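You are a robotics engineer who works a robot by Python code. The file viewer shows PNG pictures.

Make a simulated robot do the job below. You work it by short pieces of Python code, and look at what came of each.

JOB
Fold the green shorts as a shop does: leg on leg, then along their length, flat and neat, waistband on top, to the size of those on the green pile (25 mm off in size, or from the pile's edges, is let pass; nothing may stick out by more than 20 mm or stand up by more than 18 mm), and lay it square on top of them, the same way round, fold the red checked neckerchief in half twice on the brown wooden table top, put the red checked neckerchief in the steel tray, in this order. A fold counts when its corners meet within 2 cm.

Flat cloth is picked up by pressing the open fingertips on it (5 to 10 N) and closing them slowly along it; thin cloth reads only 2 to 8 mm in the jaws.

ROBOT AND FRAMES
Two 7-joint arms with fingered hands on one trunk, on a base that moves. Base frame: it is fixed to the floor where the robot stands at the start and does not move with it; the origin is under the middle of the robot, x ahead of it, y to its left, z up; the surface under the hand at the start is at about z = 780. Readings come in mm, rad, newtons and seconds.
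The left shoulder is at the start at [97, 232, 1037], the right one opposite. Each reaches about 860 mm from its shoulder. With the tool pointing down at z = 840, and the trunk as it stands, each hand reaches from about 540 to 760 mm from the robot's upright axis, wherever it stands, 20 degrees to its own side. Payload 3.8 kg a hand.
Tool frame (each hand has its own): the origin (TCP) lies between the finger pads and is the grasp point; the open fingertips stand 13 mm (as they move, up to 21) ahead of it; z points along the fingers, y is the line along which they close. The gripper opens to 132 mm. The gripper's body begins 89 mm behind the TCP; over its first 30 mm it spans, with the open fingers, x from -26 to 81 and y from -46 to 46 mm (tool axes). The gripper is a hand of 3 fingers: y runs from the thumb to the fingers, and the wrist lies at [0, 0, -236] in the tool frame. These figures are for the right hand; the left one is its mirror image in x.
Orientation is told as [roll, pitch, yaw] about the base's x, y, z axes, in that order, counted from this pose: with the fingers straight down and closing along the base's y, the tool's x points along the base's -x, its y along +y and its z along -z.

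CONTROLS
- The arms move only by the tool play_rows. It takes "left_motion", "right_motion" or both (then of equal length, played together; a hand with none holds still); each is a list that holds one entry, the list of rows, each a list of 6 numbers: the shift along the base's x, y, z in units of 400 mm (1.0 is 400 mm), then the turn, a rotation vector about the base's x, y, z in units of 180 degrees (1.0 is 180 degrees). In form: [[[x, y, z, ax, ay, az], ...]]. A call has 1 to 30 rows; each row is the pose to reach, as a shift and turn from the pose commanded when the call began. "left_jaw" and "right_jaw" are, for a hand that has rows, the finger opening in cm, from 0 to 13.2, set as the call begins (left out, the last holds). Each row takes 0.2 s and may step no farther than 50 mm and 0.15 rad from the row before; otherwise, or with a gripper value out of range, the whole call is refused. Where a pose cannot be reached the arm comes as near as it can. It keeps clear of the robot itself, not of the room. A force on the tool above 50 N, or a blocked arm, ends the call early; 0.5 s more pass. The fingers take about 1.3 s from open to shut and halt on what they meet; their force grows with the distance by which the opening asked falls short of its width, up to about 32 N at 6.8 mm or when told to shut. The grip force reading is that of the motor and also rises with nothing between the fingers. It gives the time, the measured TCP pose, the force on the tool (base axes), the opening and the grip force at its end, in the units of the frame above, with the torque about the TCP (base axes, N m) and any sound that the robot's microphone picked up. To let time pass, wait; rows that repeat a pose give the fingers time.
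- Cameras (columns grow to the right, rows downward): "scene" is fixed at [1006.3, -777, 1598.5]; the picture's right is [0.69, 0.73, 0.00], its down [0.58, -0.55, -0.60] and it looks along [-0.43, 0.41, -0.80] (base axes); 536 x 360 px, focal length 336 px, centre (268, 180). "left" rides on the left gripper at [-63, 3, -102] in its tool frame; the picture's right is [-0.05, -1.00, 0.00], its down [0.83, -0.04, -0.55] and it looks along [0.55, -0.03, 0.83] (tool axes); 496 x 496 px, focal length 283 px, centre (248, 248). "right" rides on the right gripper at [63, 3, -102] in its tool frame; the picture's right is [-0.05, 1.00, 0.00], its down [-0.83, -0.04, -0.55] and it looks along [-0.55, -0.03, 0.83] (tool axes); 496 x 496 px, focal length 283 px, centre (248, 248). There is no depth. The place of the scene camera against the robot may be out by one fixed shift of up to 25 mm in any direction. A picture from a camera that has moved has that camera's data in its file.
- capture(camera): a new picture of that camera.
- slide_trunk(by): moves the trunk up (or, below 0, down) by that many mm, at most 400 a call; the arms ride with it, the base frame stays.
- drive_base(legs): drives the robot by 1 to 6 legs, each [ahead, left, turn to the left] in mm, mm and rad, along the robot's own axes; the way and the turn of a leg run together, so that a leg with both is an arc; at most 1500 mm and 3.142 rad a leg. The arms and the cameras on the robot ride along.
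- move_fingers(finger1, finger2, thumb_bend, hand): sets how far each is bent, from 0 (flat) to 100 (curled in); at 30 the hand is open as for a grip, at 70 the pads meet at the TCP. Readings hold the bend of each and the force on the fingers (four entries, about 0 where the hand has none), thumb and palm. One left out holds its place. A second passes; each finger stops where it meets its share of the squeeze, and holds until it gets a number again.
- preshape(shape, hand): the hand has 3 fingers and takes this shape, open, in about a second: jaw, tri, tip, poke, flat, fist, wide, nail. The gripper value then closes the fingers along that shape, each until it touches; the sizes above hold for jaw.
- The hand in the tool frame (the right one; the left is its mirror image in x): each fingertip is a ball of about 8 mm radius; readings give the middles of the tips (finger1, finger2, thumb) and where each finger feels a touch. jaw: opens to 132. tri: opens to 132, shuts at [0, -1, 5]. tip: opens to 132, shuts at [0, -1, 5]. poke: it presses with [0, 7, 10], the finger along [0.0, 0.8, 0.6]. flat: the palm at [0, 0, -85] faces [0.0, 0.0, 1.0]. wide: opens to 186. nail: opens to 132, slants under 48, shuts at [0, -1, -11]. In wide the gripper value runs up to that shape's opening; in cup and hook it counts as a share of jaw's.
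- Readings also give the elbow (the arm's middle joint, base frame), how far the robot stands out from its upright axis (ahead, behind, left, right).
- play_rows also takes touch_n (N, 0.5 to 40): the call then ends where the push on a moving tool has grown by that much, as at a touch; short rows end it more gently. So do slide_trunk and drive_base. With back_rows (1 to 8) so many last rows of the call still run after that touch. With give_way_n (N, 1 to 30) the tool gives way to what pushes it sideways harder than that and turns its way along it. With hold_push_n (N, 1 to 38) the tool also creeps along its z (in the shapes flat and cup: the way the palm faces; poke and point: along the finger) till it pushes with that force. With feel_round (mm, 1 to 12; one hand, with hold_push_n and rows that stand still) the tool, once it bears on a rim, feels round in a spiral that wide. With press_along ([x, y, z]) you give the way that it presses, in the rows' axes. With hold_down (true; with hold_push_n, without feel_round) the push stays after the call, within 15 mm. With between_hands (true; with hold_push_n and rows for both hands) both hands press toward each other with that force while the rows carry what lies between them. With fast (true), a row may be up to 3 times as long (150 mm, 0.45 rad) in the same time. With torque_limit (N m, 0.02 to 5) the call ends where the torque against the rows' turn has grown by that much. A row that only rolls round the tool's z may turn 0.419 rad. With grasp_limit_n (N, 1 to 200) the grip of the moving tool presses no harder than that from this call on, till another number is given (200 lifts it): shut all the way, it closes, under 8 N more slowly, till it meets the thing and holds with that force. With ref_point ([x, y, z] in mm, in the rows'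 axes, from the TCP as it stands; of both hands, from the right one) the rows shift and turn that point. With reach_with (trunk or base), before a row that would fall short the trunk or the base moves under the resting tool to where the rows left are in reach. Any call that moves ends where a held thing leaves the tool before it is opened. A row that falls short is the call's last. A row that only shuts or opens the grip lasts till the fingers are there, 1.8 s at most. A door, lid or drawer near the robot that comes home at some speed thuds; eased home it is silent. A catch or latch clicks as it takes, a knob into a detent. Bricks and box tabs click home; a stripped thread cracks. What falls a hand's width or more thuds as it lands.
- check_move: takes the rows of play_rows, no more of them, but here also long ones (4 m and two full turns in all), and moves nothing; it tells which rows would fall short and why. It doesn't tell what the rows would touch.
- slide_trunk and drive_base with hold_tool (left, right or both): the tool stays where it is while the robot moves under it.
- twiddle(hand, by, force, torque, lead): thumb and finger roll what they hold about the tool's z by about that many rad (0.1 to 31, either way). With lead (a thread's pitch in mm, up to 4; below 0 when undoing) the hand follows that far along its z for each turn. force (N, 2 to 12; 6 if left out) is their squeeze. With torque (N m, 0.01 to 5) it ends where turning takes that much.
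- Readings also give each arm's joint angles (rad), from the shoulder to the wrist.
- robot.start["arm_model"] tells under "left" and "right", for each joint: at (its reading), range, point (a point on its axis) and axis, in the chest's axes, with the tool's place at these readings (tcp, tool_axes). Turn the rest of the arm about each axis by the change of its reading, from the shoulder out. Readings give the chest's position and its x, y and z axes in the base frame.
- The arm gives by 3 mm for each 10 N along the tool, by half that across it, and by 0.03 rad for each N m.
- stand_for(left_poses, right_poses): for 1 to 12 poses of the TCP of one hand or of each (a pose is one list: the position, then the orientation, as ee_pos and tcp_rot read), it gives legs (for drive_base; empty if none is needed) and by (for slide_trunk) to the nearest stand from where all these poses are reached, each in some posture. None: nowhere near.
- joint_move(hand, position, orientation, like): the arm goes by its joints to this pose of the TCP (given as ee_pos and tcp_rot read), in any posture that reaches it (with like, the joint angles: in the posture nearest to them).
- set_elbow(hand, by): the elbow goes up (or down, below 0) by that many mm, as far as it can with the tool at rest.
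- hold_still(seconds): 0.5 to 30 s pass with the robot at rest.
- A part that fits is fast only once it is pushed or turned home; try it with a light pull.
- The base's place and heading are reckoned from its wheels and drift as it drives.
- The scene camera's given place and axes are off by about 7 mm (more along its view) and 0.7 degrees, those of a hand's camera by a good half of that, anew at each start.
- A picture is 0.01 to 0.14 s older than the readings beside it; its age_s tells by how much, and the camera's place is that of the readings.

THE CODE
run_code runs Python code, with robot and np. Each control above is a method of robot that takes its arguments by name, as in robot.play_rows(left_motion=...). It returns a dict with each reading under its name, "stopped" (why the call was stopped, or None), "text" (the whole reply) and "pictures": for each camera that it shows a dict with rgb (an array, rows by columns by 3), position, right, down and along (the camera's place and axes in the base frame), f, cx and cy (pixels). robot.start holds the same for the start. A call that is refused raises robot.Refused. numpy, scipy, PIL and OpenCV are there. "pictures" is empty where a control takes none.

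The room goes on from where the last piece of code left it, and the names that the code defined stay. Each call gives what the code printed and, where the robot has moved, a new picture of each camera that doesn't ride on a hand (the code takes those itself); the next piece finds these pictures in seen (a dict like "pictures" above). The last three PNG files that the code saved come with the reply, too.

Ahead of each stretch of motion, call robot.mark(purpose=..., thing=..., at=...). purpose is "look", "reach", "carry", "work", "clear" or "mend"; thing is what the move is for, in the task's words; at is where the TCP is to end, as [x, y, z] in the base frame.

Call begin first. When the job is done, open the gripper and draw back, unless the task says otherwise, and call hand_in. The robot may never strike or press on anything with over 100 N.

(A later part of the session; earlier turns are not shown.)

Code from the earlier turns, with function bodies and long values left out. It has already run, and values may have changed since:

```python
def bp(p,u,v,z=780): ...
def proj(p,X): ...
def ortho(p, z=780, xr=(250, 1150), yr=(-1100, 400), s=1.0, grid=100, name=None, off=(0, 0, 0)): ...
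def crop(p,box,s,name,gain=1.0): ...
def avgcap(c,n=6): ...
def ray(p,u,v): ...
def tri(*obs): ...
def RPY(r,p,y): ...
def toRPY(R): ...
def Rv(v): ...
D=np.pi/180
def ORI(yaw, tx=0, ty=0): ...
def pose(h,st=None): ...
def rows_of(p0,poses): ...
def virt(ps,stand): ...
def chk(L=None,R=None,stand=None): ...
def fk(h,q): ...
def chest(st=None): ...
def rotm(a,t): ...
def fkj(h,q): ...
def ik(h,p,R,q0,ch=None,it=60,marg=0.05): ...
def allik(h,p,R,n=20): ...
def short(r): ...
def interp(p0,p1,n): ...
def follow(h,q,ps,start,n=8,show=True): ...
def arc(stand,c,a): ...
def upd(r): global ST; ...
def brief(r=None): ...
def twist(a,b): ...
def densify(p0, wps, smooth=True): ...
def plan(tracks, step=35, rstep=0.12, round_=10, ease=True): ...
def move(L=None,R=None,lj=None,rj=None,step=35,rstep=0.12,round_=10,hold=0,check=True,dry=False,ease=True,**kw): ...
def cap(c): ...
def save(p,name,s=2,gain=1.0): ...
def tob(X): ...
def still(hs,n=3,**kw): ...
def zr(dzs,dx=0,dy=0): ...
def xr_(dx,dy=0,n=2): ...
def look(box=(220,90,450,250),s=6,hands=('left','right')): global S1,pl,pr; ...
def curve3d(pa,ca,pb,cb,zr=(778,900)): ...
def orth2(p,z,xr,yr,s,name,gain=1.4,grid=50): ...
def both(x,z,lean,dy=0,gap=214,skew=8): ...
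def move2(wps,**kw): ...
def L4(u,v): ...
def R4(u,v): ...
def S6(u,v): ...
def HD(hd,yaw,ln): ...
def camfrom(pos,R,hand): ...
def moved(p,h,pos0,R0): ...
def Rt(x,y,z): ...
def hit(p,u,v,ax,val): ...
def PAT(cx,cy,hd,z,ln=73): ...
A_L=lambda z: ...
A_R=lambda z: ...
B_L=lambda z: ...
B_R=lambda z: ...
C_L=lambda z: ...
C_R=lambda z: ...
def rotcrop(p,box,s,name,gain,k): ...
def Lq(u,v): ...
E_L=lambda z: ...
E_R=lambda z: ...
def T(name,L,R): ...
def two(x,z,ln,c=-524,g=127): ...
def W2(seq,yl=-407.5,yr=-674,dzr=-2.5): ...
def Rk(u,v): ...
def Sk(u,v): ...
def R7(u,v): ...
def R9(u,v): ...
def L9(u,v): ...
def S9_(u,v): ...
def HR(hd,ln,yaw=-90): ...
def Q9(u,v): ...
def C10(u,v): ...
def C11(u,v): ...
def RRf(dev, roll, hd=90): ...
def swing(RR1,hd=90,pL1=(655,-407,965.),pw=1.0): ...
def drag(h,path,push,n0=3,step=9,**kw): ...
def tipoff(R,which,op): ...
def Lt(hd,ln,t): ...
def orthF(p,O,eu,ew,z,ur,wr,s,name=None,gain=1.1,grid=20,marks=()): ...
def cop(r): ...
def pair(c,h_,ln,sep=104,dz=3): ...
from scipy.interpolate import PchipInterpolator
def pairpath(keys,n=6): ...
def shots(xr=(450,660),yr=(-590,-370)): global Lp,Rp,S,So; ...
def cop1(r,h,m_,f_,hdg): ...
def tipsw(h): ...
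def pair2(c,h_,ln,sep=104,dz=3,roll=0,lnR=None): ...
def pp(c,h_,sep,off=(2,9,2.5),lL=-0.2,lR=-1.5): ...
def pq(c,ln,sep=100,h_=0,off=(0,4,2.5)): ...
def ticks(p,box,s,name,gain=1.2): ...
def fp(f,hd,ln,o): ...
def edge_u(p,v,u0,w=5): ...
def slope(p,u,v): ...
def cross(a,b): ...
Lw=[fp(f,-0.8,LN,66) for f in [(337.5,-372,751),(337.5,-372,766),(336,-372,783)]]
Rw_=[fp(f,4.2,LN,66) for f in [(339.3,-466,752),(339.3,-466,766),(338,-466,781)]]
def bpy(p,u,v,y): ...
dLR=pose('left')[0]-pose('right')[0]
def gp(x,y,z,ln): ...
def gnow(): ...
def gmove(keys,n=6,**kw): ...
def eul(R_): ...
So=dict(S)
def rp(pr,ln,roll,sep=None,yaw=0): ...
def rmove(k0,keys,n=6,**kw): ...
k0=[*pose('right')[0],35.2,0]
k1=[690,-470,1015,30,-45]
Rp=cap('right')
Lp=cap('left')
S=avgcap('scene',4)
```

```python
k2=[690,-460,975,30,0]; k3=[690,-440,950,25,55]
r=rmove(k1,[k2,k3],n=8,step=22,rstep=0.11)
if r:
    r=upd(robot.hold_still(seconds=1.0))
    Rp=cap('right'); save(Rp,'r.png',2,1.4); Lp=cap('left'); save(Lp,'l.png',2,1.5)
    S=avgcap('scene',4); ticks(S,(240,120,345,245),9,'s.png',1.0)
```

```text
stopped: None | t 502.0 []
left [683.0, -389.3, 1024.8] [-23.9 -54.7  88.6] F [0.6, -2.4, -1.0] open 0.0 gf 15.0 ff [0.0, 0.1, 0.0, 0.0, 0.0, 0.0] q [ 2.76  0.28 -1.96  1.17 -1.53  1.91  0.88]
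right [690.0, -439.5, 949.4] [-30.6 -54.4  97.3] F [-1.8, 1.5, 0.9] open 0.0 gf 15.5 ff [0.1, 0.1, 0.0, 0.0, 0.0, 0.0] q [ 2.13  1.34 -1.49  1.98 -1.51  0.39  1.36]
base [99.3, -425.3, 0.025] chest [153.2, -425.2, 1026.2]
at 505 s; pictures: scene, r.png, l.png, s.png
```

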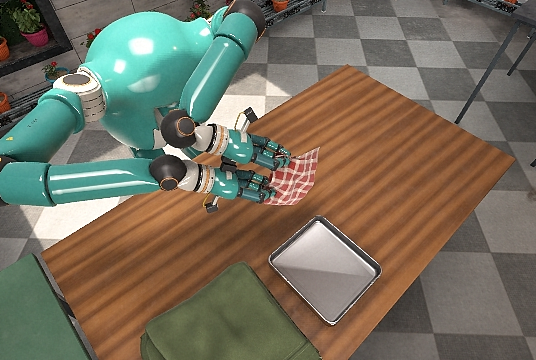

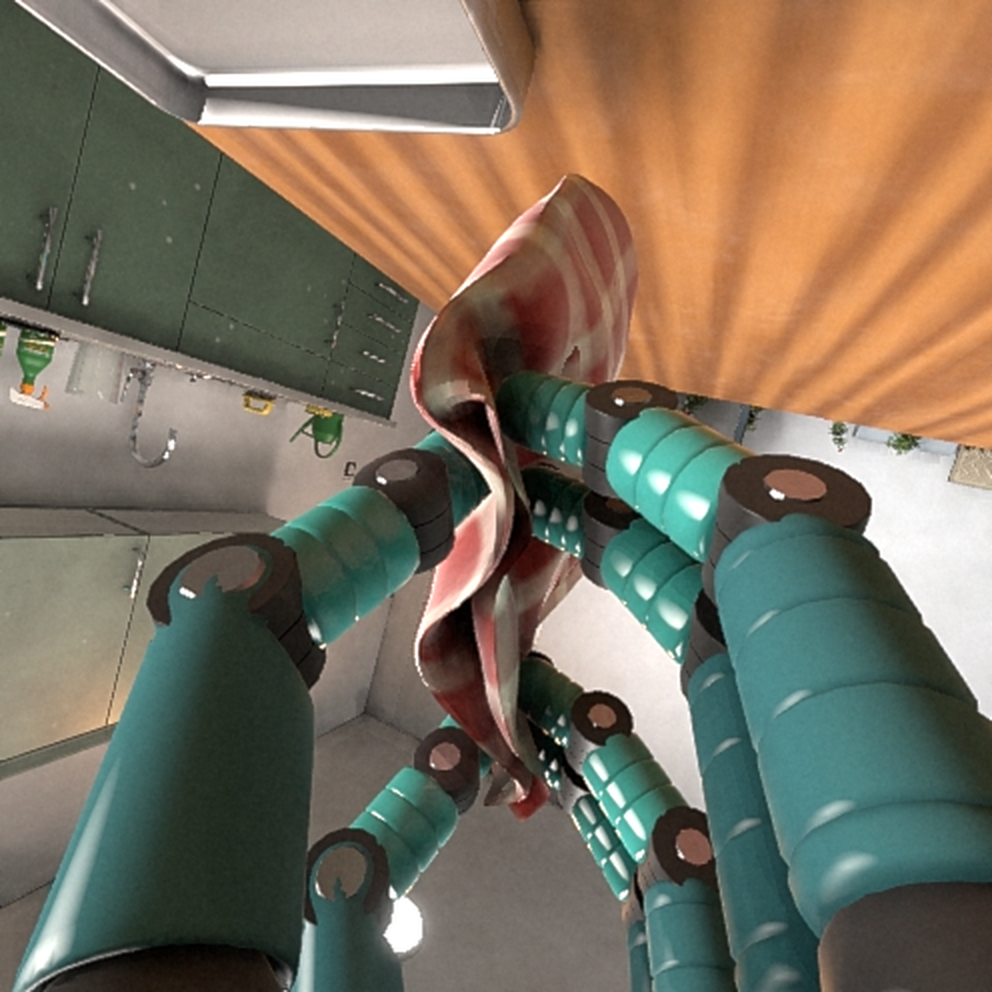

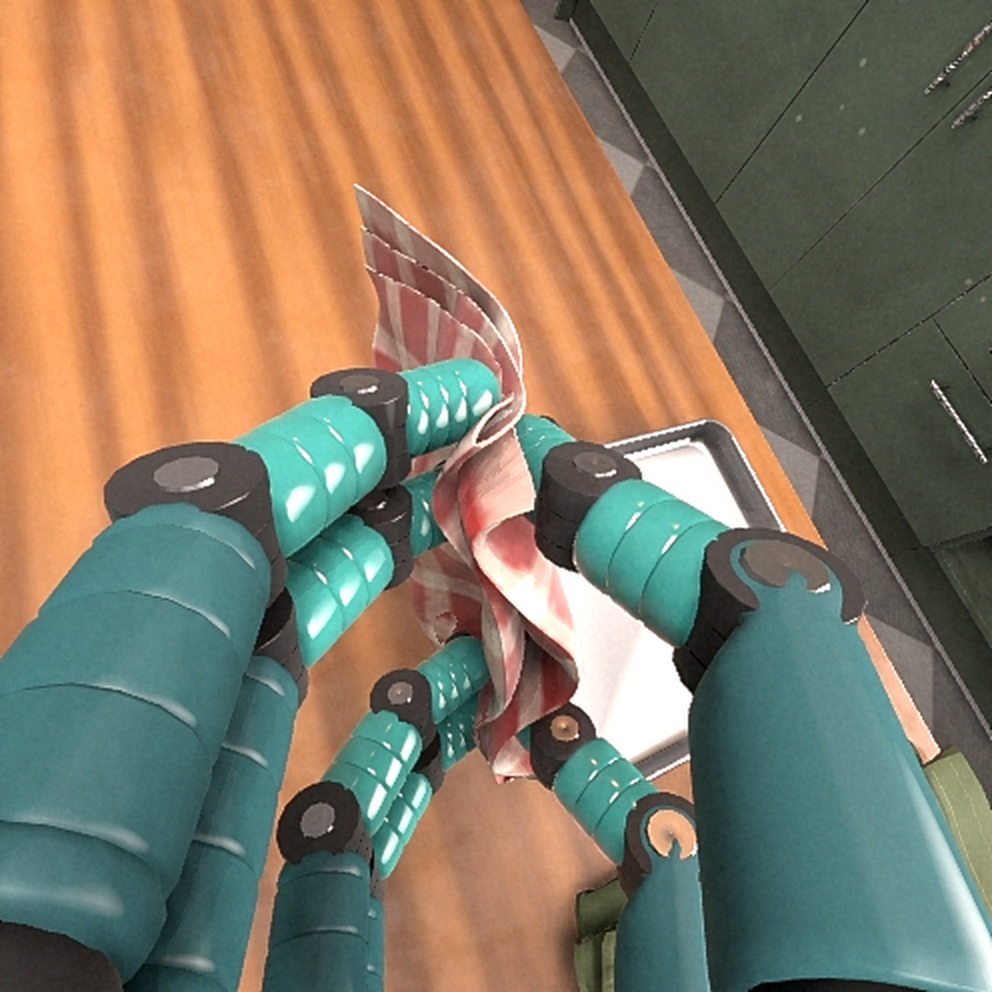

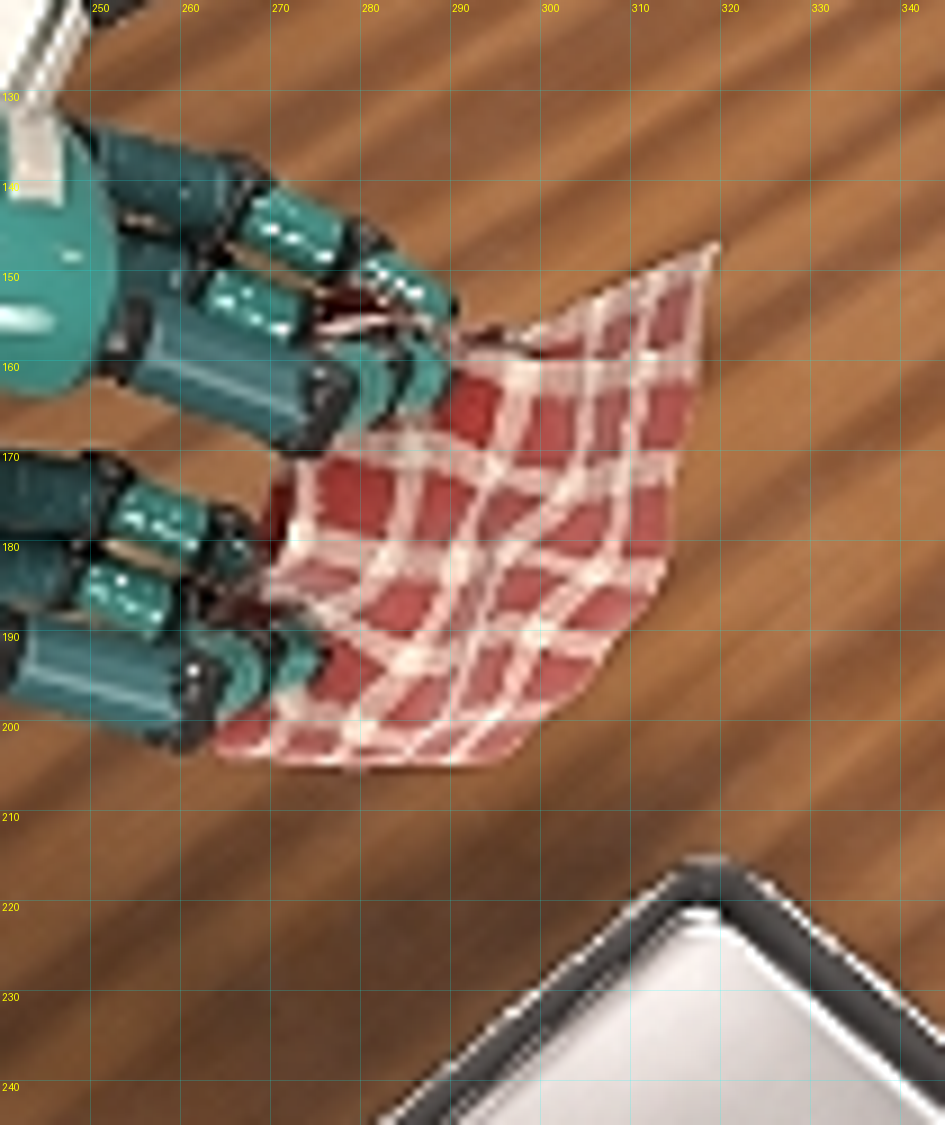

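```python
def HP(hd,ln,roll): return HD(hd,90,ln)@Rv([0,0,roll*D])
def chk2(Ls,Rs,stand):
    c=chk(Ls,Rs,stand); return short(c)[:500]
for by in (-430,-460):
  yc=-360
  Ls=[rp([690,-460,975],30,0)[0]]; Rs=[rp([690,-460,975],30,0)[1]]
  # in the present stand first, then as seen from the new one
  st=(-175,by,0.025)
  Lv=[gp(480,yc,930,56)[0],gp(400,yc,860,60)[0],gp(337,yc,790,68)[0],((290,yc+110,800),HD(-10,90,60)),((300,-160,850),HD(-10,90,50)),((300,-160,850),HD(-10,90,50)),((300,-160,850),HD(-10,90,50)),((300,-160,850),HD(-10,90,50)),((300,-170,830),HD(-10,90,60)),((345,yc+50,785),HD(-5,90,68)),((420,yc+50,950),HD(0,90,45))]
  Rv_=[gp(480,yc,930,56)[1],gp(400,yc,860,60)[1],gp(337,yc,790,68)[1],((290,yc-50,800),HP(5,65,0)),((290,yc-60,810),HP(10,65,-90)),((290,yc-30,800),HP(10,65,-180)),((330,yc-20,800),HP(10,65,-180)),((335,yc+40,810),HP(10,65,-180)),((350,yc-70,900),HP(10,60,-90)),((350,yc-150,880),HP(5,60,-30)),((420,yc-200,950),HP(0,45,0))]
  v=lambda ps:virt([(np.array(p,float),R_) for p,R_ in ps],st)
  print(by,short(chk(Ls+v(Lv),Rs+v(Rv_)))[:900])
```

```text
-430 left hand would fall short: row 5, 6, 7, 8, 9, 10, 11 (row 5: joint 3, 4, 5 at its end (1 is at the shoulder); short by 60.0 mm and 0.157 rad; another posture of the arm reaches the last pose; with reach_with the robot looks for a place from which the rows are in reach)
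right hand would fall short: row 7, 8, 9, 10 (row 7: joint 4, 5 at its end (1 is at the shoulder); short by 19.0 mm and 2.81 rad; the last pose is in reach with the trunk moved by 50.0 mm; with reach_with the robot looks for a place from which the rows are in reach)
-460 left hand would fall short: row 4, 5, 6, 7, 8, 9, 10, 11, 12 (row 4: joint 3, 5 at its end (1 is at the shoulder); short by 24.0 mm and 0.035 rad; another posture of the arm reaches the last pose; with reach_with the robot looks for a place from which the rows are in reach)
right hand would fall short: row 7, 8, 9, 10 (row 7: joint 5 at its end (1 is at the shoulder); short by 18.0 mm and 2.705 rad; the last pose is in reach with the trunk moved by 50.0 mm; with reach_with the robot looks for a place from which the rows are in reach)
at 508 s; pictures: scene
```

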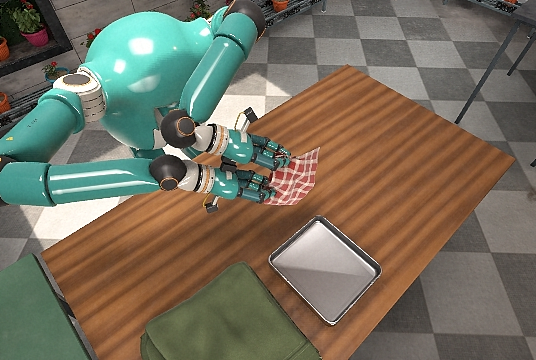

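```python
robot.mark(purpose='mend',thing='red checked neckerchief',at=[470,-320,965])
r=rmove(k3,[[810,-430,965,48,0]],n=12,step=24,rstep=0.11)
def v(ps,st): return virt([(np.array(p,float),R_) for p,R_ in ps],st)
for st in [(-235,-430,0.025),(-260,-430,0.025)]:
  yc=-360
  Lv=[gp(480,yc,930,56)[0],gp(400,yc,860,60)[0],gp(337,yc,790,68)[0],((290,yc+60,800),HD(-5,90,65)),((300,-170,850),HD(-10,90,55)),((300,-170,850),HD(-10,90,55)),((300,-170,850),HD(-10,90,55)),((300,-170,850),HD(-10,90,55)),((290,-270,780),HD(-5,90,68)),((345,yc+50,785),HD(0,90,68)),((420,yc+70,950),HD(0,90,45))]
  Rv_=[gp(480,yc,930,56)[1],gp(400,yc,860,60)[1],gp(337,yc,790,68)[1],((290,yc-50,800),HP(5,65,0)),((290,yc-60,810),HP(10,65,-85)),((290,yc-30,800),HP(10,65,-170)),((330,yc-20,800),HP(10,65,-170)),((335,yc+40,810),HP(10,65,-170)),((350,yc-90,900),HP(10,60,-90)),((350,yc-150,880),HP(5,60,-30)),((420,yc-190,950),HP(0,45,0))]
  print(st,short(chk(v(Lv,st),v(Rv_,st)))[:900])
```

```text
stopped: None | t 511.0 []
left [803.8, -338.9, 964.7] [-48.    0.   89.1] F [0.6, -0.4, 0.0] open 0.0 gf 14.9 ff [0.1, 0.1, 0.1, 0.1, 0.0, 0.0] q [ 2.54  0.93 -1.84  1.65 -1.96  1.03  1.41]
right [809.4, -430.0, 965.3] [-48.3  -0.1  94.1] F [0.1, -0.2, -0.1] open 0.0 gf 14.8 ff [0.0, 0.0, 0.1, 0.1, 0.0, 0.0] q [ 2.5   0.8  -1.76  1.54 -1.96  1.09  1.42]
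base [99.3, -425.3, 0.025] chest [153.2, -425.1, 1026.5]
(-235, -430, 0.025) left hand would fall short: row 4, 5, 6, 7, 8, 9, 10, 11 (row 4: joint 3, 5 at its end (1 is at the shoulder); short by 24.0 mm and 0.052 rad; another posture of the arm reaches the last pose; with reach_with the robot looks for a place from which the rows are in reach)
(-260, -430, 0.025) left hand would fall short: row 4, 5, 6, 9, 10, 11 (row 4: joint 3, 5 at its end (1 is at the shoulder); short by 33.0 mm and 0.07 rad; another posture of the arm reaches the last pose; with reach_with the robot looks for a place from which the rows are in reach)
at 511 s; pictures: scene
```

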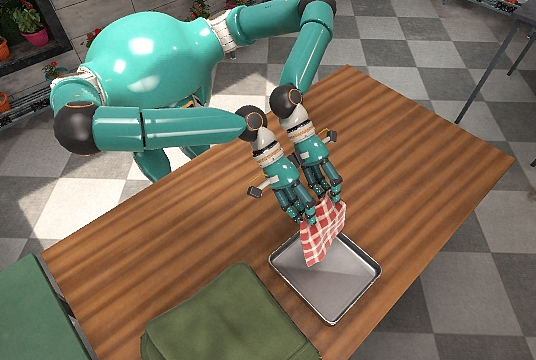

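```python
for st in [(-175,-430,0.025),(-200,-430,0.025)]:
  yc=-425
  W=((330,-200,900),HD(-10,90,30))
  Lv=[gp(480,yc,930,56)[0],gp(400,yc,860,60)[0],gp(337,yc,790,68)[0],((290,yc+50,795),HD(-3,90,66)),((300,yc+110,850),HD(-5,90,45)),W,W,W,W,((290,yc+60,790),HD(-3,90,64)),((347,yc+50,783),HD(0,90,68)),((347,yc+50,820),HD(0,90,68)),((400,yc+90,930),HD(0,90,50)),((500,yc+130,930),HD(0,90,52)),((400,yc+130,812),HD(0,90,45))]
  Rv_=[gp(480,yc,930,56)[1],gp(400,yc,860,60)[1],gp(337,yc,790,68)[1],((290,yc-50,800),HP(5,65,0)),((290,yc-60,810),HP(10,65,-85)),((290,yc-30,800),HP(10,65,-170)),((330,yc-20,800),HP(10,65,-170)),((335,yc+40,810),HP(10,65,-170)),((350,yc-90,900),HP(10,60,-90)),((350,yc-150,880),HP(5,55,-30)),((350,yc-150,880),HP(5,55,-30)),((350,yc-150,880),HP(5,55,-30)),((400,yc-170,930),HP(0,50,0)),((500,yc-130,930),HP(0,52,0)),((400,yc-130,812),HP(0,45,0))]
  print(st,short(chk(v(Lv,st),v(Rv_,st)))[:900])
```

```text
(-175, -430, 0.025) left hand would fall short: row 5, 6, 10, 11 (row 5: joint 4, 7 at its end (1 is at the shoulder); short by 46.0 mm and 0.209 rad; another posture of the arm reaches the last pose; with reach_with the robot looks for a place from which the rows are in reach)
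right hand would fall short: row 5, 10, 11, 12 (row 5: joint 3, 4 at its end (1 is at the shoulder); short by 3.0 mm and 0.07 rad; another posture of the arm reaches the last pose; with reach_with the robot looks for a place from which the rows are in reach)
(-200, -430, 0.025) every row is in reach
at 515 s; pictures: scene
```

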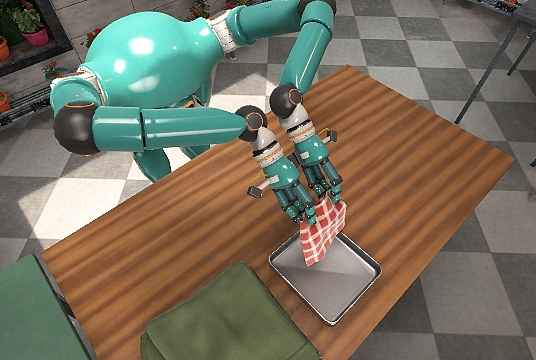

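```python
r=upd(robot.drive_base(legs=[[-304,3,0]])); brief(r)
Rp=cap('right'); save(Rp,'r.png',2,1.2); Lp=cap('left'); save(Lp,'l.png',2,1.2)
```

```text
stopped: None | t 520.9 []
left [511.6, -339.2, 965.9] [-48.1   0.   89.3] F [0.5, -0.7, 0.1] open 0.0 gf 14.6 ff [0.1, 0.1, 0.1, 0.1, 0.1, 0.0] q [ 2.54  0.93 -1.84  1.65 -1.96  1.03  1.41]
right [518.0, -430.6, 964.9] [-48.3  -0.2  94.2] F [-0.1, 0.0, 0.1] open 0.0 gf 15.3 ff [0.0, 0.1, 0.0, 0.1, 0.1, 0.0] q [ 2.5   0.8  -1.76  1.54 -1.96  1.08  1.42]
base [-191.7, -429.2, 0.025] chest [-138.4, -427.4, 1026.2]
at 522 s; pictures: scene, r.png, l.png
```

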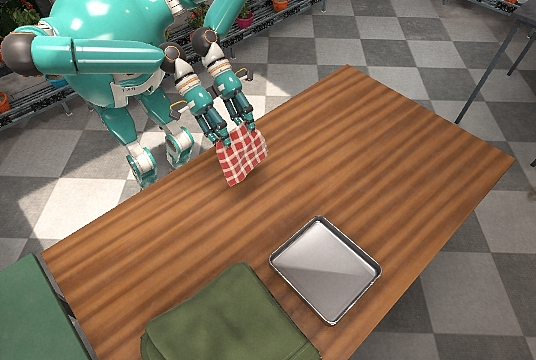

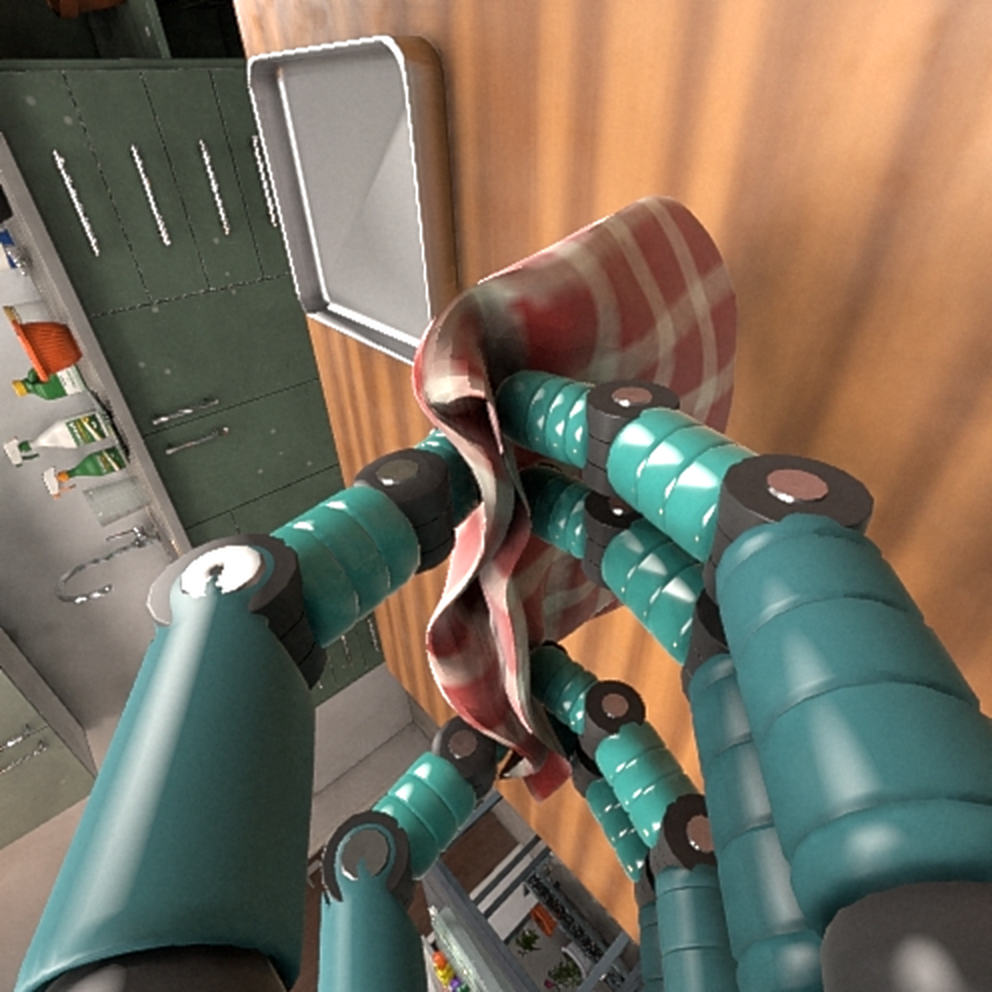

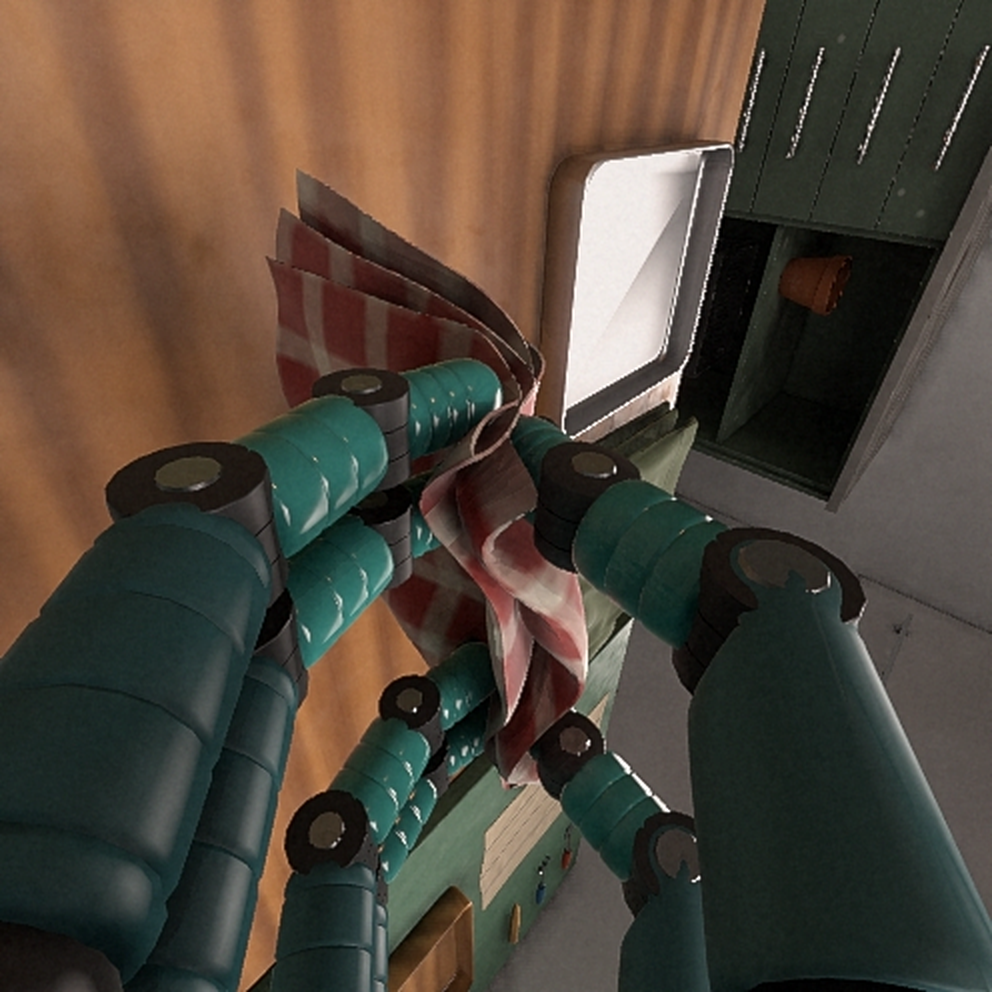

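```python
print(short(chk(Lv,Rv_))[:700])
print('tray near rim',bp(Lp,292,105,806).round(),bp(Rp,205,60,804).round())
robot.mark(purpose='mend',thing='red checked neckerchief',at=[352,-380,815])
r=gmove([(505,-420,915,56),(490,-425,900,56),(466,-425,895,56),(441,-425,887,57),(415,-425,874,58),(390,-425,853,60),(368,-425,830,62)],n=4,step=18)
Rp=cap('right'); save(Rp,'r.png',2,1.2); Lp=cap('left'); save(Lp,'l.png',2,1.2)
```

```text
every row is in reach
tray near rim [ 771. -326.  806.] [ 773. -476.  804.]
stopped: None | t 529.3 []
left [364.8, -379.6, 829.5] [-61.7   0.   88.9] F [0.3, -0.5, -0.1] open 0.0 gf 14.9 ff [0.0, 0.1, 0.0, 0.0, 0.0, 0.1] q [ 2.33  0.74 -1.96  2.23 -2.66  1.54  2.24]
right [372.3, -470.3, 830.4] [-61.7   0.1  94.2] F [-0.1, 0.6, 0.0] open 0.0 gf 15.2 ff [0.0, 0.0, 0.0, 0.0, 0.0, 0.0] q [ 2.27  0.84 -1.92  2.26 -2.71  1.53  2.17]
base [-192.1, -429.3, 0.025] chest [-138.4, -427.4, 1025.7]
at 530 s; pictures: scene, r.png, l.png
```

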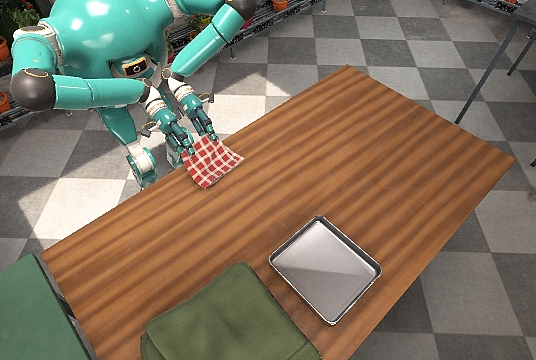

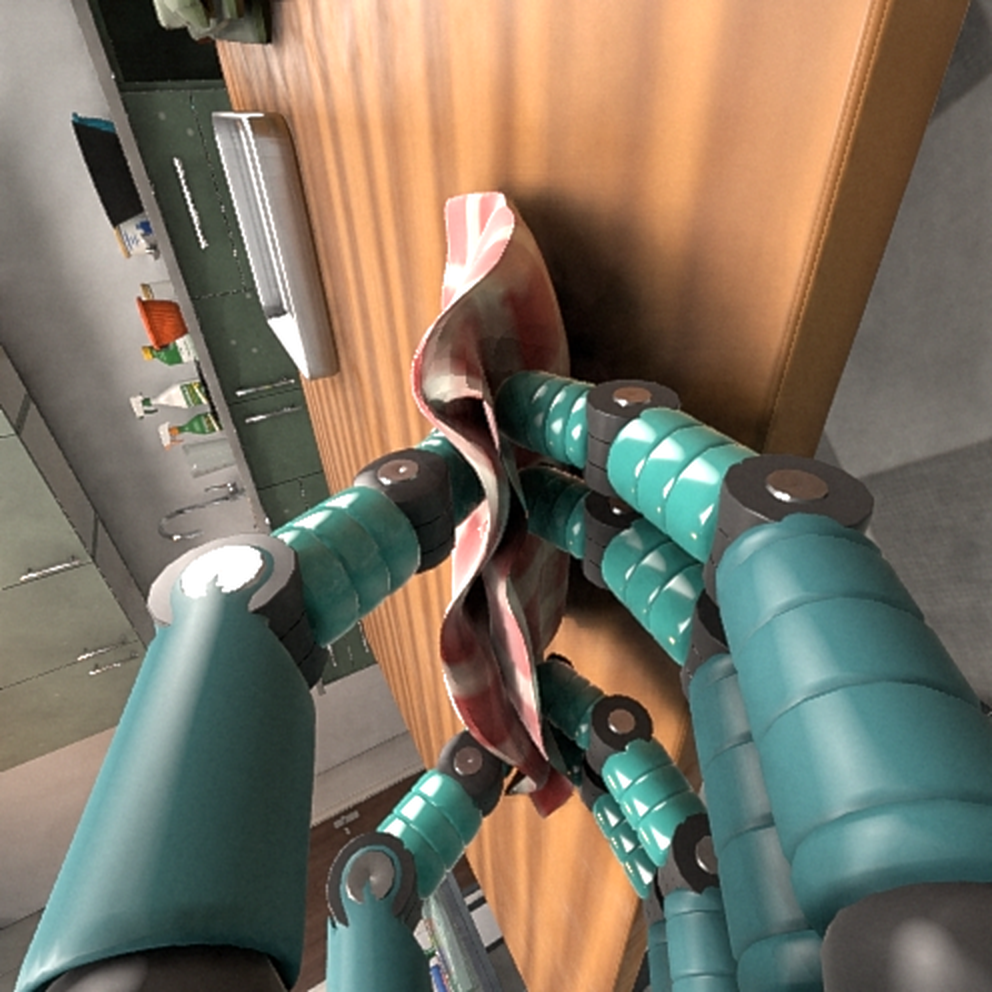

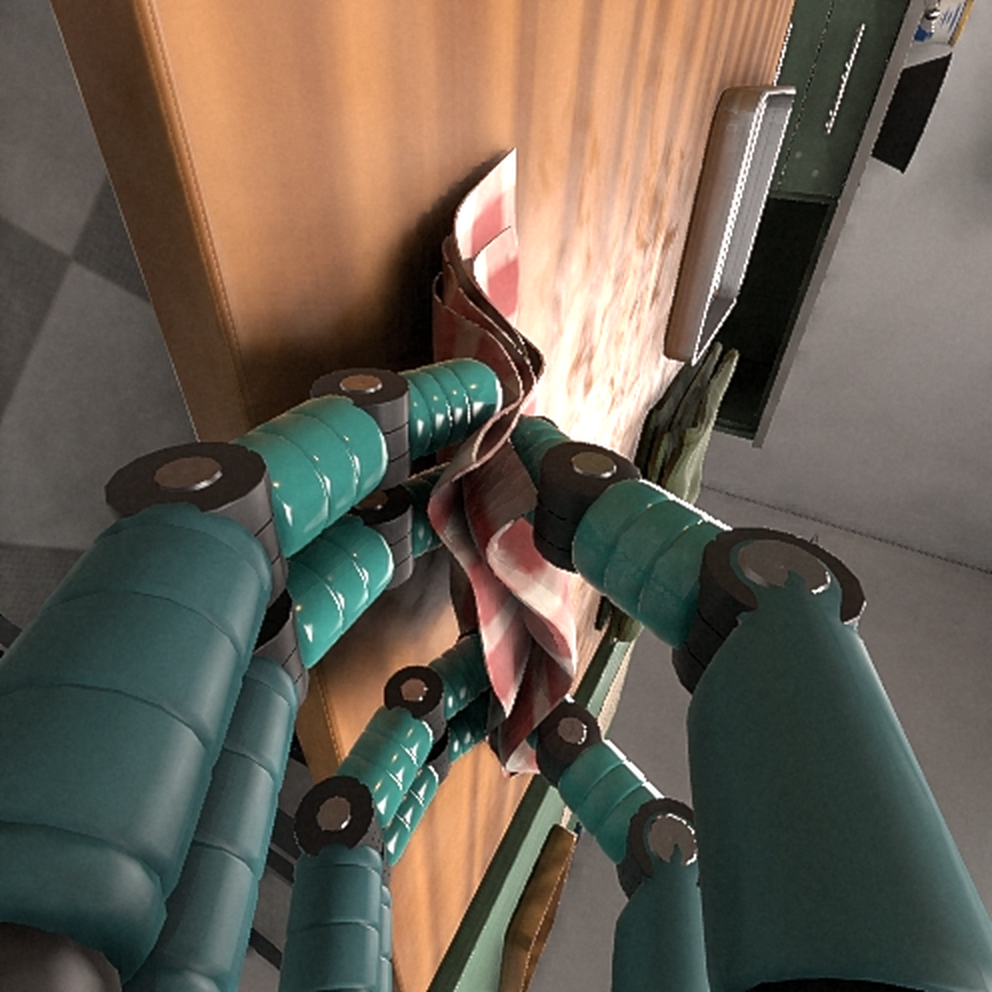

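```python
for u,v_ in [(75,0),(121,200),(172,380)]: print('edgeL',bp(Lp,u,v_,779.5).round(1))
for u,v_ in [(438,0),(383,222)]: print('edgeR',bp(Rp,u,v_,777).round(1))
Lo=dict(Lp); Lo['position']=np.array(Lp['position'])-[0,7,2]
print('Dlow',tri((Lo,235,230),(Rp,272,407)),'hump',tri((Lo,289,335),(Rp,221,325)),tipsw('left'),tipsw('right'))
```

```text
edgeL [ 345.5 -304.9  779.5]
edgeL [ 345.5 -367.8  779.5]
edgeL [ 353.4 -513.4  779.5]
edgeR [ 355. -546.  777.]
edgeR [ 350.1 -474.1  777. ]
Dlow (array([ 345.2, -371.4,  832.1]), [0.3, 0.3]) hump (array([ 364.5, -434.4,  851.2]), [1.5, 1.5]) [[ 367.9 -367.8  821.9]
 [ 366.8 -391.4  822. ]
 [ 372.7 -379.5  834.8]] [[ 374.8 -482.   822.7]
 [ 373.5 -457.9  821.8]
 [ 381.2 -469.6  835.9]]
at 530 s; pictures: none, as the robot has not moved
```

```python
r=gmove([(348,-425,810,64),(336,-425,794,66)],step=12)
robot.mark(purpose='clear',thing='red checked neckerchief',at=[295,-378,783])
rows=[[x/400,0,z/400,0,0,0] for x,z in [(0,0),(0,0),(0,-2),(-2,-7),(-6,-12),(-16,-13),(-30,-12),(-38,-10)]]
r=upd(robot.play_rows(left_motion=[rows],right_motion=[rows],left_jaw=6.0,right_jaw=6.0)); brief(r)
Rp=avgcap('right',2); save(Rp,'r.png',2,1.3); Lp=avgcap('left',2); save(Lp,'l.png',2,1.3)
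S=avgcap('scene',6);So=dict(S); So['position']=np.array(S['position'])+[18,14,0]; orth2(So,784,(290,500),(-540,-320),5,'s.png',1.0,20)
```

```text
stopped: None | t 535.4 []
left [333.7, -379.6, 794.8] [-66.4   0.   89.4] F [0.4, -0.2, 0.2] open 0.0 gf 15.1 ff [0.1, 0.0, 0.0, 0.0, 0.0, 0.0] q [ 2.23  0.62 -2.04  2.26 -2.8   1.74  2.38]
right [339.6, -470.9, 793.6] [-66.3   0.   94.3] F [0.1, 0.8, -0.1] open 0.0 gf 15.3 ff [0.0, 0.0, 0.0, 0.0, 0.0, 0.0] q [ 2.22  0.69 -2.07  2.3  -2.86  1.7   2.37]
base [-192.1, -429.3, 0.025] chest [-138.4, -427.4, 1026.1]
stopped: None | t 538.1 []
left [294.9, -379.2, 784.3] [-66.4   0.   89.4] F [-0.1, 0.1, 0.3] open 59.8 gf 0.0 ff [0.0, 0.0, 0.0, 0.0, 0.1, 0.0] q [ 2.23  0.53 -2.08  2.34 -2.78  1.86  2.49]
right [301.4, -470.7, 783.7] [-66.1  -0.1  94.3] F [0.1, 0.2, 0.0] open 60.5 gf 0.1 ff [0.1, 0.0, 0.1, 0.0, 0.1, 0.1] q [ 2.21  0.61 -2.1   2.37 -2.84  1.84  2.46]
base [-192.1, -429.3, 0.025] chest [-138.5, -427.5, 1026.1]
at 538 s; pictures: scene, r.png, l.png, s.png
```

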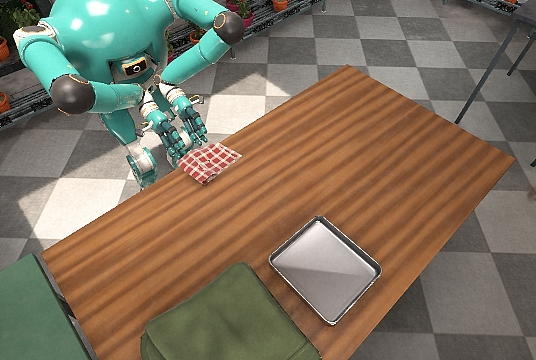

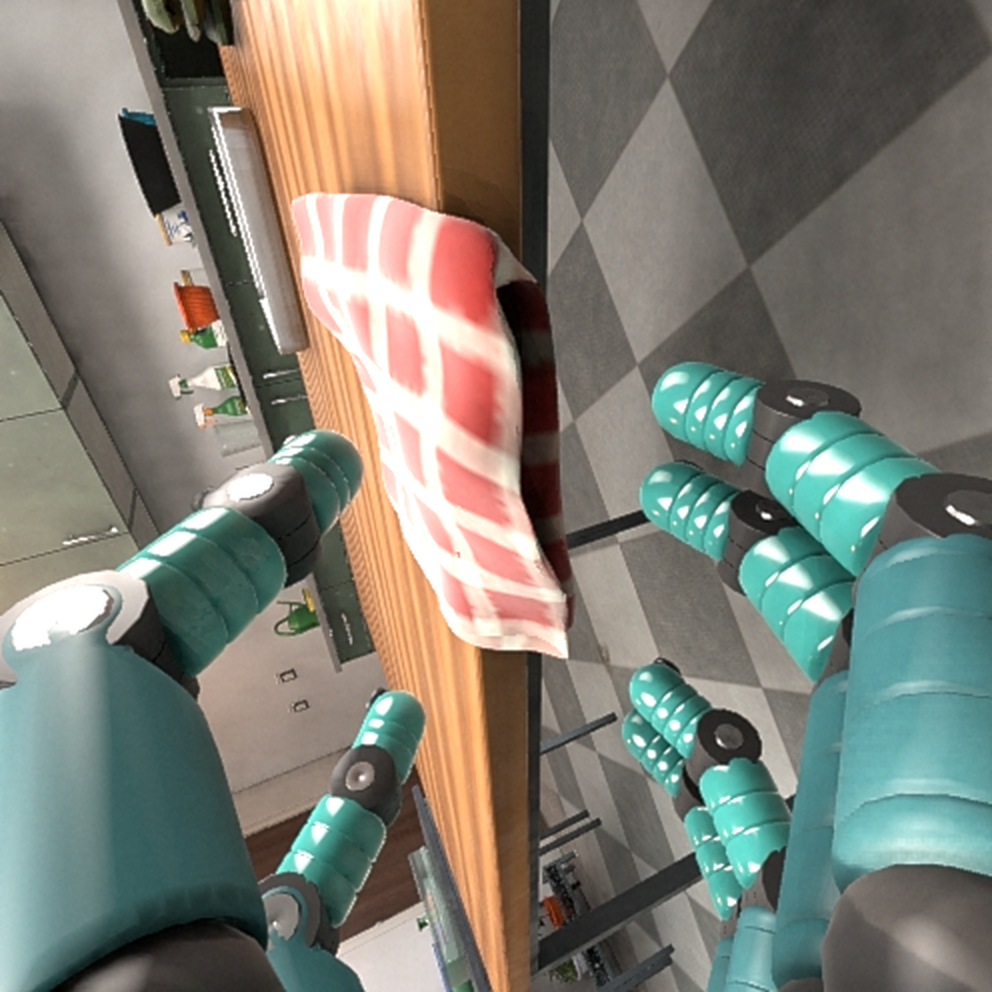

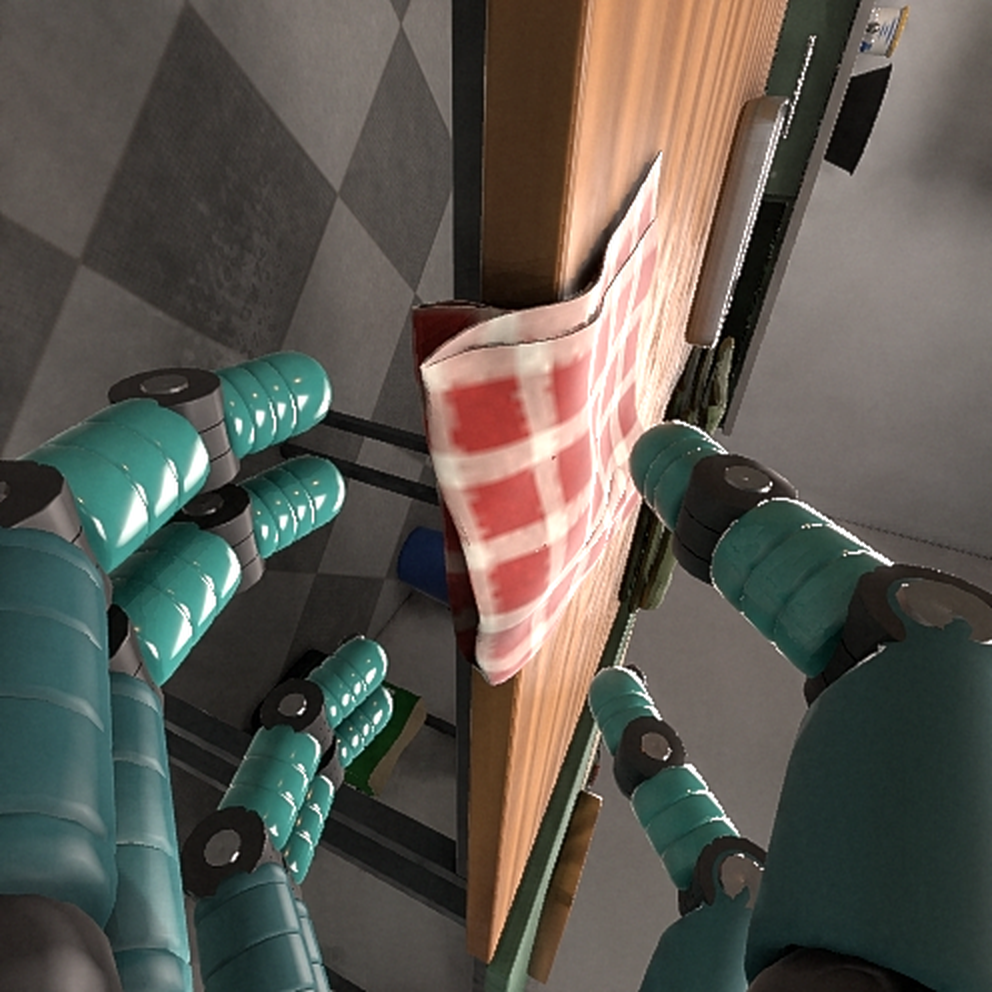

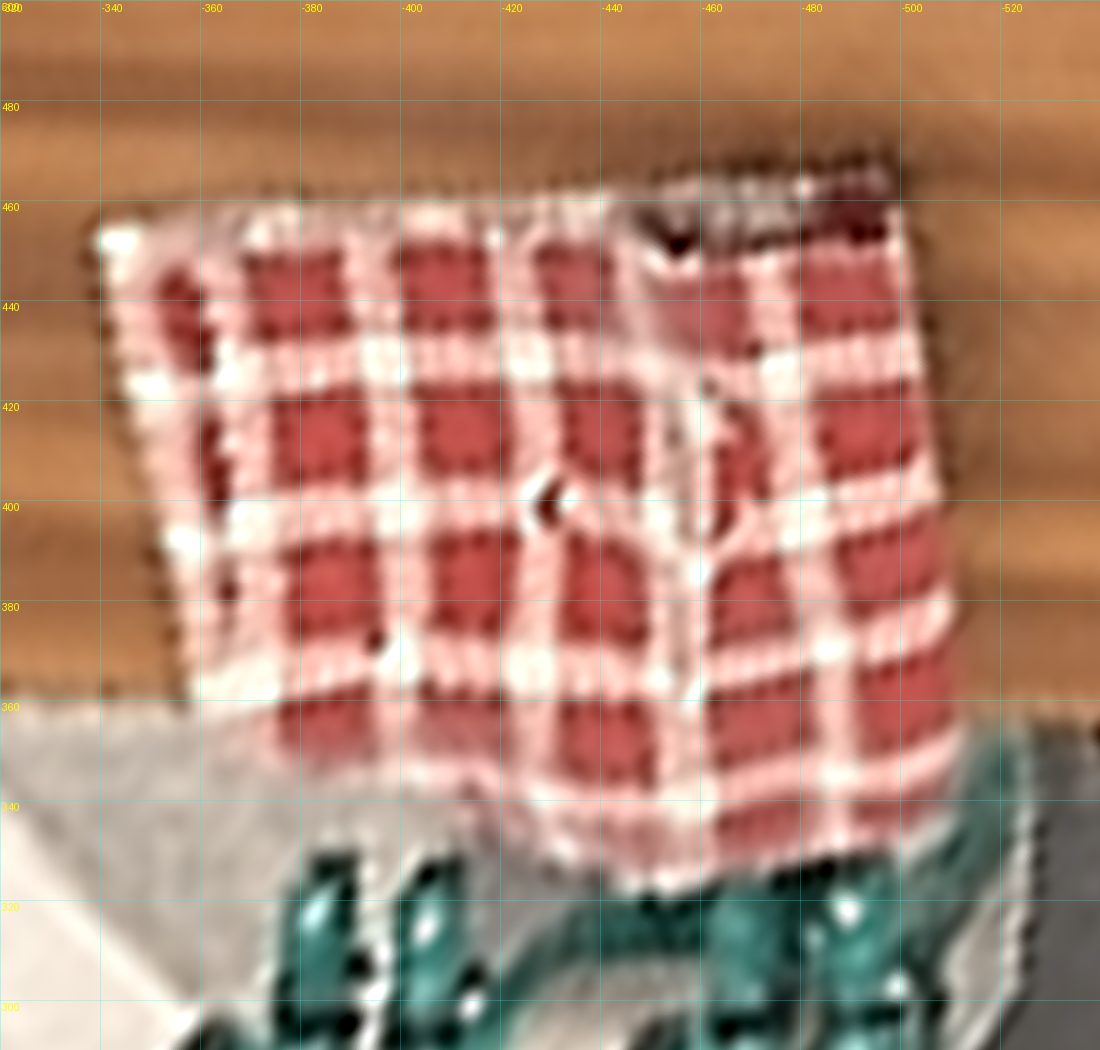

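```python
ticks(Lp,(195,140,305,350),6,'a.png',1.8); ticks(Rp,(200,90,300,340),5,'b.png',1.6)
```

```text
at 538 s; pictures: a.png, b.png
```

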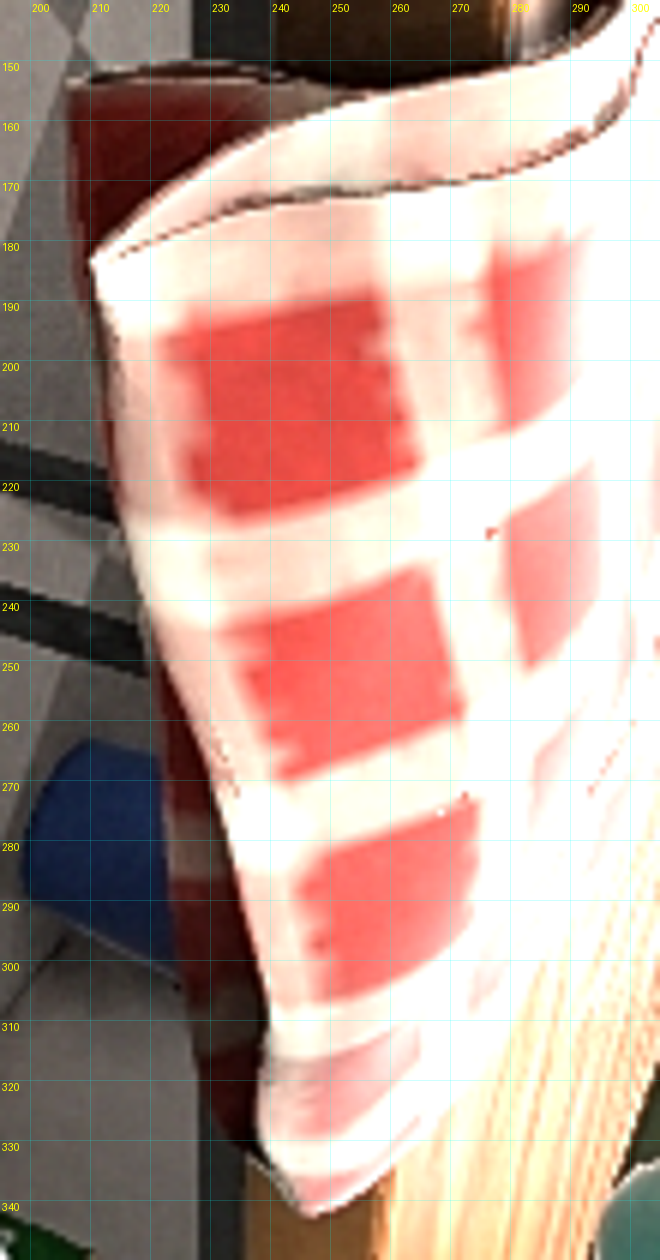

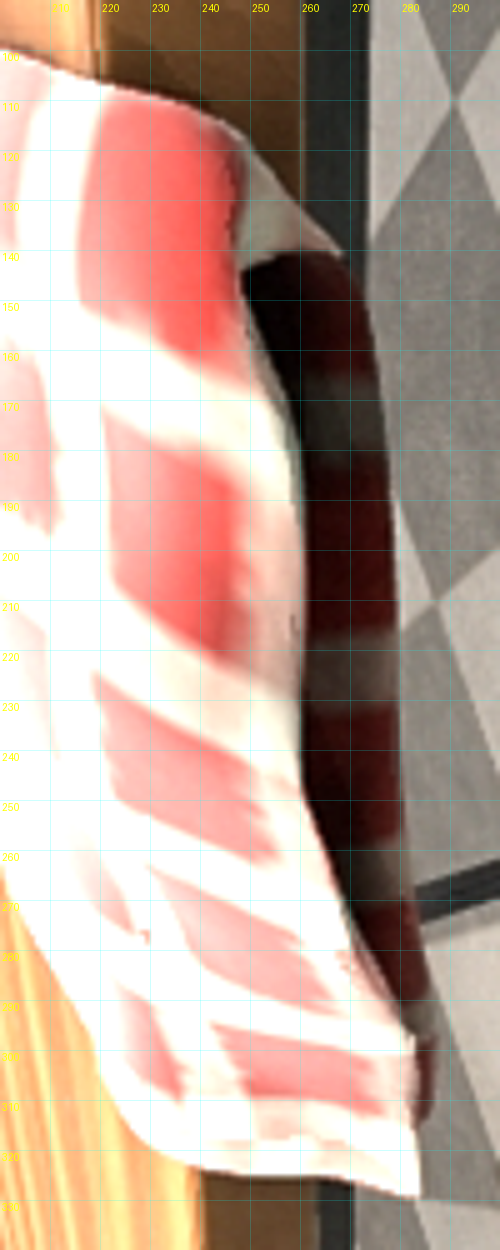

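```python
Lo=dict(Lp); Lo['position']=np.array(Lp['position'])-[0,7,2]
for nm,a,b in [('Dlow',(206,154),(286,313)),('low s2',(222.5,281),(280.5,264)),('low s3',(226,311),(279.5,224)),('low s4',(234,331),(275.5,174)),('Dup',(210,183),(284,329)),('up s1',(217,234),(280,297)),('up s2',(233,279),(268,271)),('up s3',(240,312),(260,239)),('up s4',(241,333),(257,177)),('C',(246,342),(249,118))]:
    print(nm,tri((Lo,*a),(Rp,*b)))
print('LL',bp(Lp,330,76,781).round(),'Dlow L',tri((Lp,206,154),(dict(Rp,position=Rp['position']+[0,7,2]),286,313)))
```

```text
Dlow (array([ 331.9, -367.1,  740.9]), [0.1, 0.1])
low s2 (array([ 315.9, -436.2,  758.7]), [0.3, 0.3])
low s3 (array([ 317.1, -462.5,  760.3]), [0.6, 0.6])
low s4 (array([ 322.5, -487.3,  762.4]), [2.1, 2.1])
Dup (array([ 314.9, -374.9,  752.8]), [0.1, 0.1])
up s1 (array([ 318.2, -405.1,  755.1]), [0.5, 0.5])
up s2 (array([ 316.9, -432.7,  765.5]), [0.0, 0.0])
up s3 (array([ 316.1, -457.2,  771.2]), [0.2, 0.2])
up s4 (array([ 323.6, -486.9,  769.3]), [0.3, 0.3])
C (array([ 334.3, -509.8,  768.8]), [1.0, 1.0])
LL [ 445. -326.  781.] Dlow L (array([ 331.9, -360.1,  742.9]), [0.1, 0.1])
at 538 s; pictures: none, as the robot has not moved
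```

```python
print('low s3',tri((Lo,222.5,281),(Rp,279.5,224)),'low s4',tri((Lo,226,311),(Rp,275.5,174)))
def tp(t,R_,o): return (np.array(t,float)-R_@np.array([0,-(o/2+9),4.]),R_)
RP=HP(8,66,-179.5)
R0=tp((306,-394,733),RP,56); print(R0[0])
robot.mark(purpose='mend',thing='red checked neckerchief',at=R0[0].round().tolist())
Lw=[((298,-330,830),HD(-4,90,54)),((315,-250,880),HD(-8,90,38)),W,W]
Rw_=[((290,-470,790),HP(5,65,-25)),((285,-455,790),HP(7,65,-85)),((290,-420,778),HP(8,66,-145)),R0]
r=move(L=Lw,R=Rw_,rj=5.6,step=30,rstep=0.145)
if r:
    print(tipsw('right'))
    Rp=avgcap('right',2); save(Rp,'r.png',2,1.3); Lp=avgcap('left',2); save(Lp,'l.png',2,1.3)
```

```text
low s3 (array([ 331.6, -451.4,  750.8]), [0.1, 0.1]) low s4 (array([ 333.5, -481.4,  753.2]), [0.6, 0.6])
[ 317.3285469  -392.73393152  768.42684146]
Traceback (most recent call last):
  File "code259", line 6, in <module>
    Lw=[((298,-330,830),HD(-4,90,54)),((315,-250,880),HD(-8,90,38)),W,W]
                        ~~^^^^^^^^^^
  File "code67", line 2, in HD
    def HD(hd,yaw,ln): return Rv(np.array([0,0,hd])*D)@ORI(yaw,0,-ln)
                                                       ~~~^^^^^^^^^^^
  File "code5", line 11, in ORI
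    return Rv(np.array([tx,ty,0])*D)@RPY(0,0,yaw*D)
                                     ~~~^^^^^^^^^^^
  File "code5", line 5, in RPY
    def RPY(r,p,y): return Rot.from_euler('xyz',[r,p,y]).as_matrix()@R0
                           ~~~~~~~~~~~~~~~~~~~~~~~~~~~~~~~~~~~~~~~~~^~~
ValueError: setting an array element with a sequence. The requested array has an inhomogeneous shape after 2 dimensions. The detected shape was (2, 3) + inhomogeneous part.
at 538 s; pictures: none, as the robot has not moved
```

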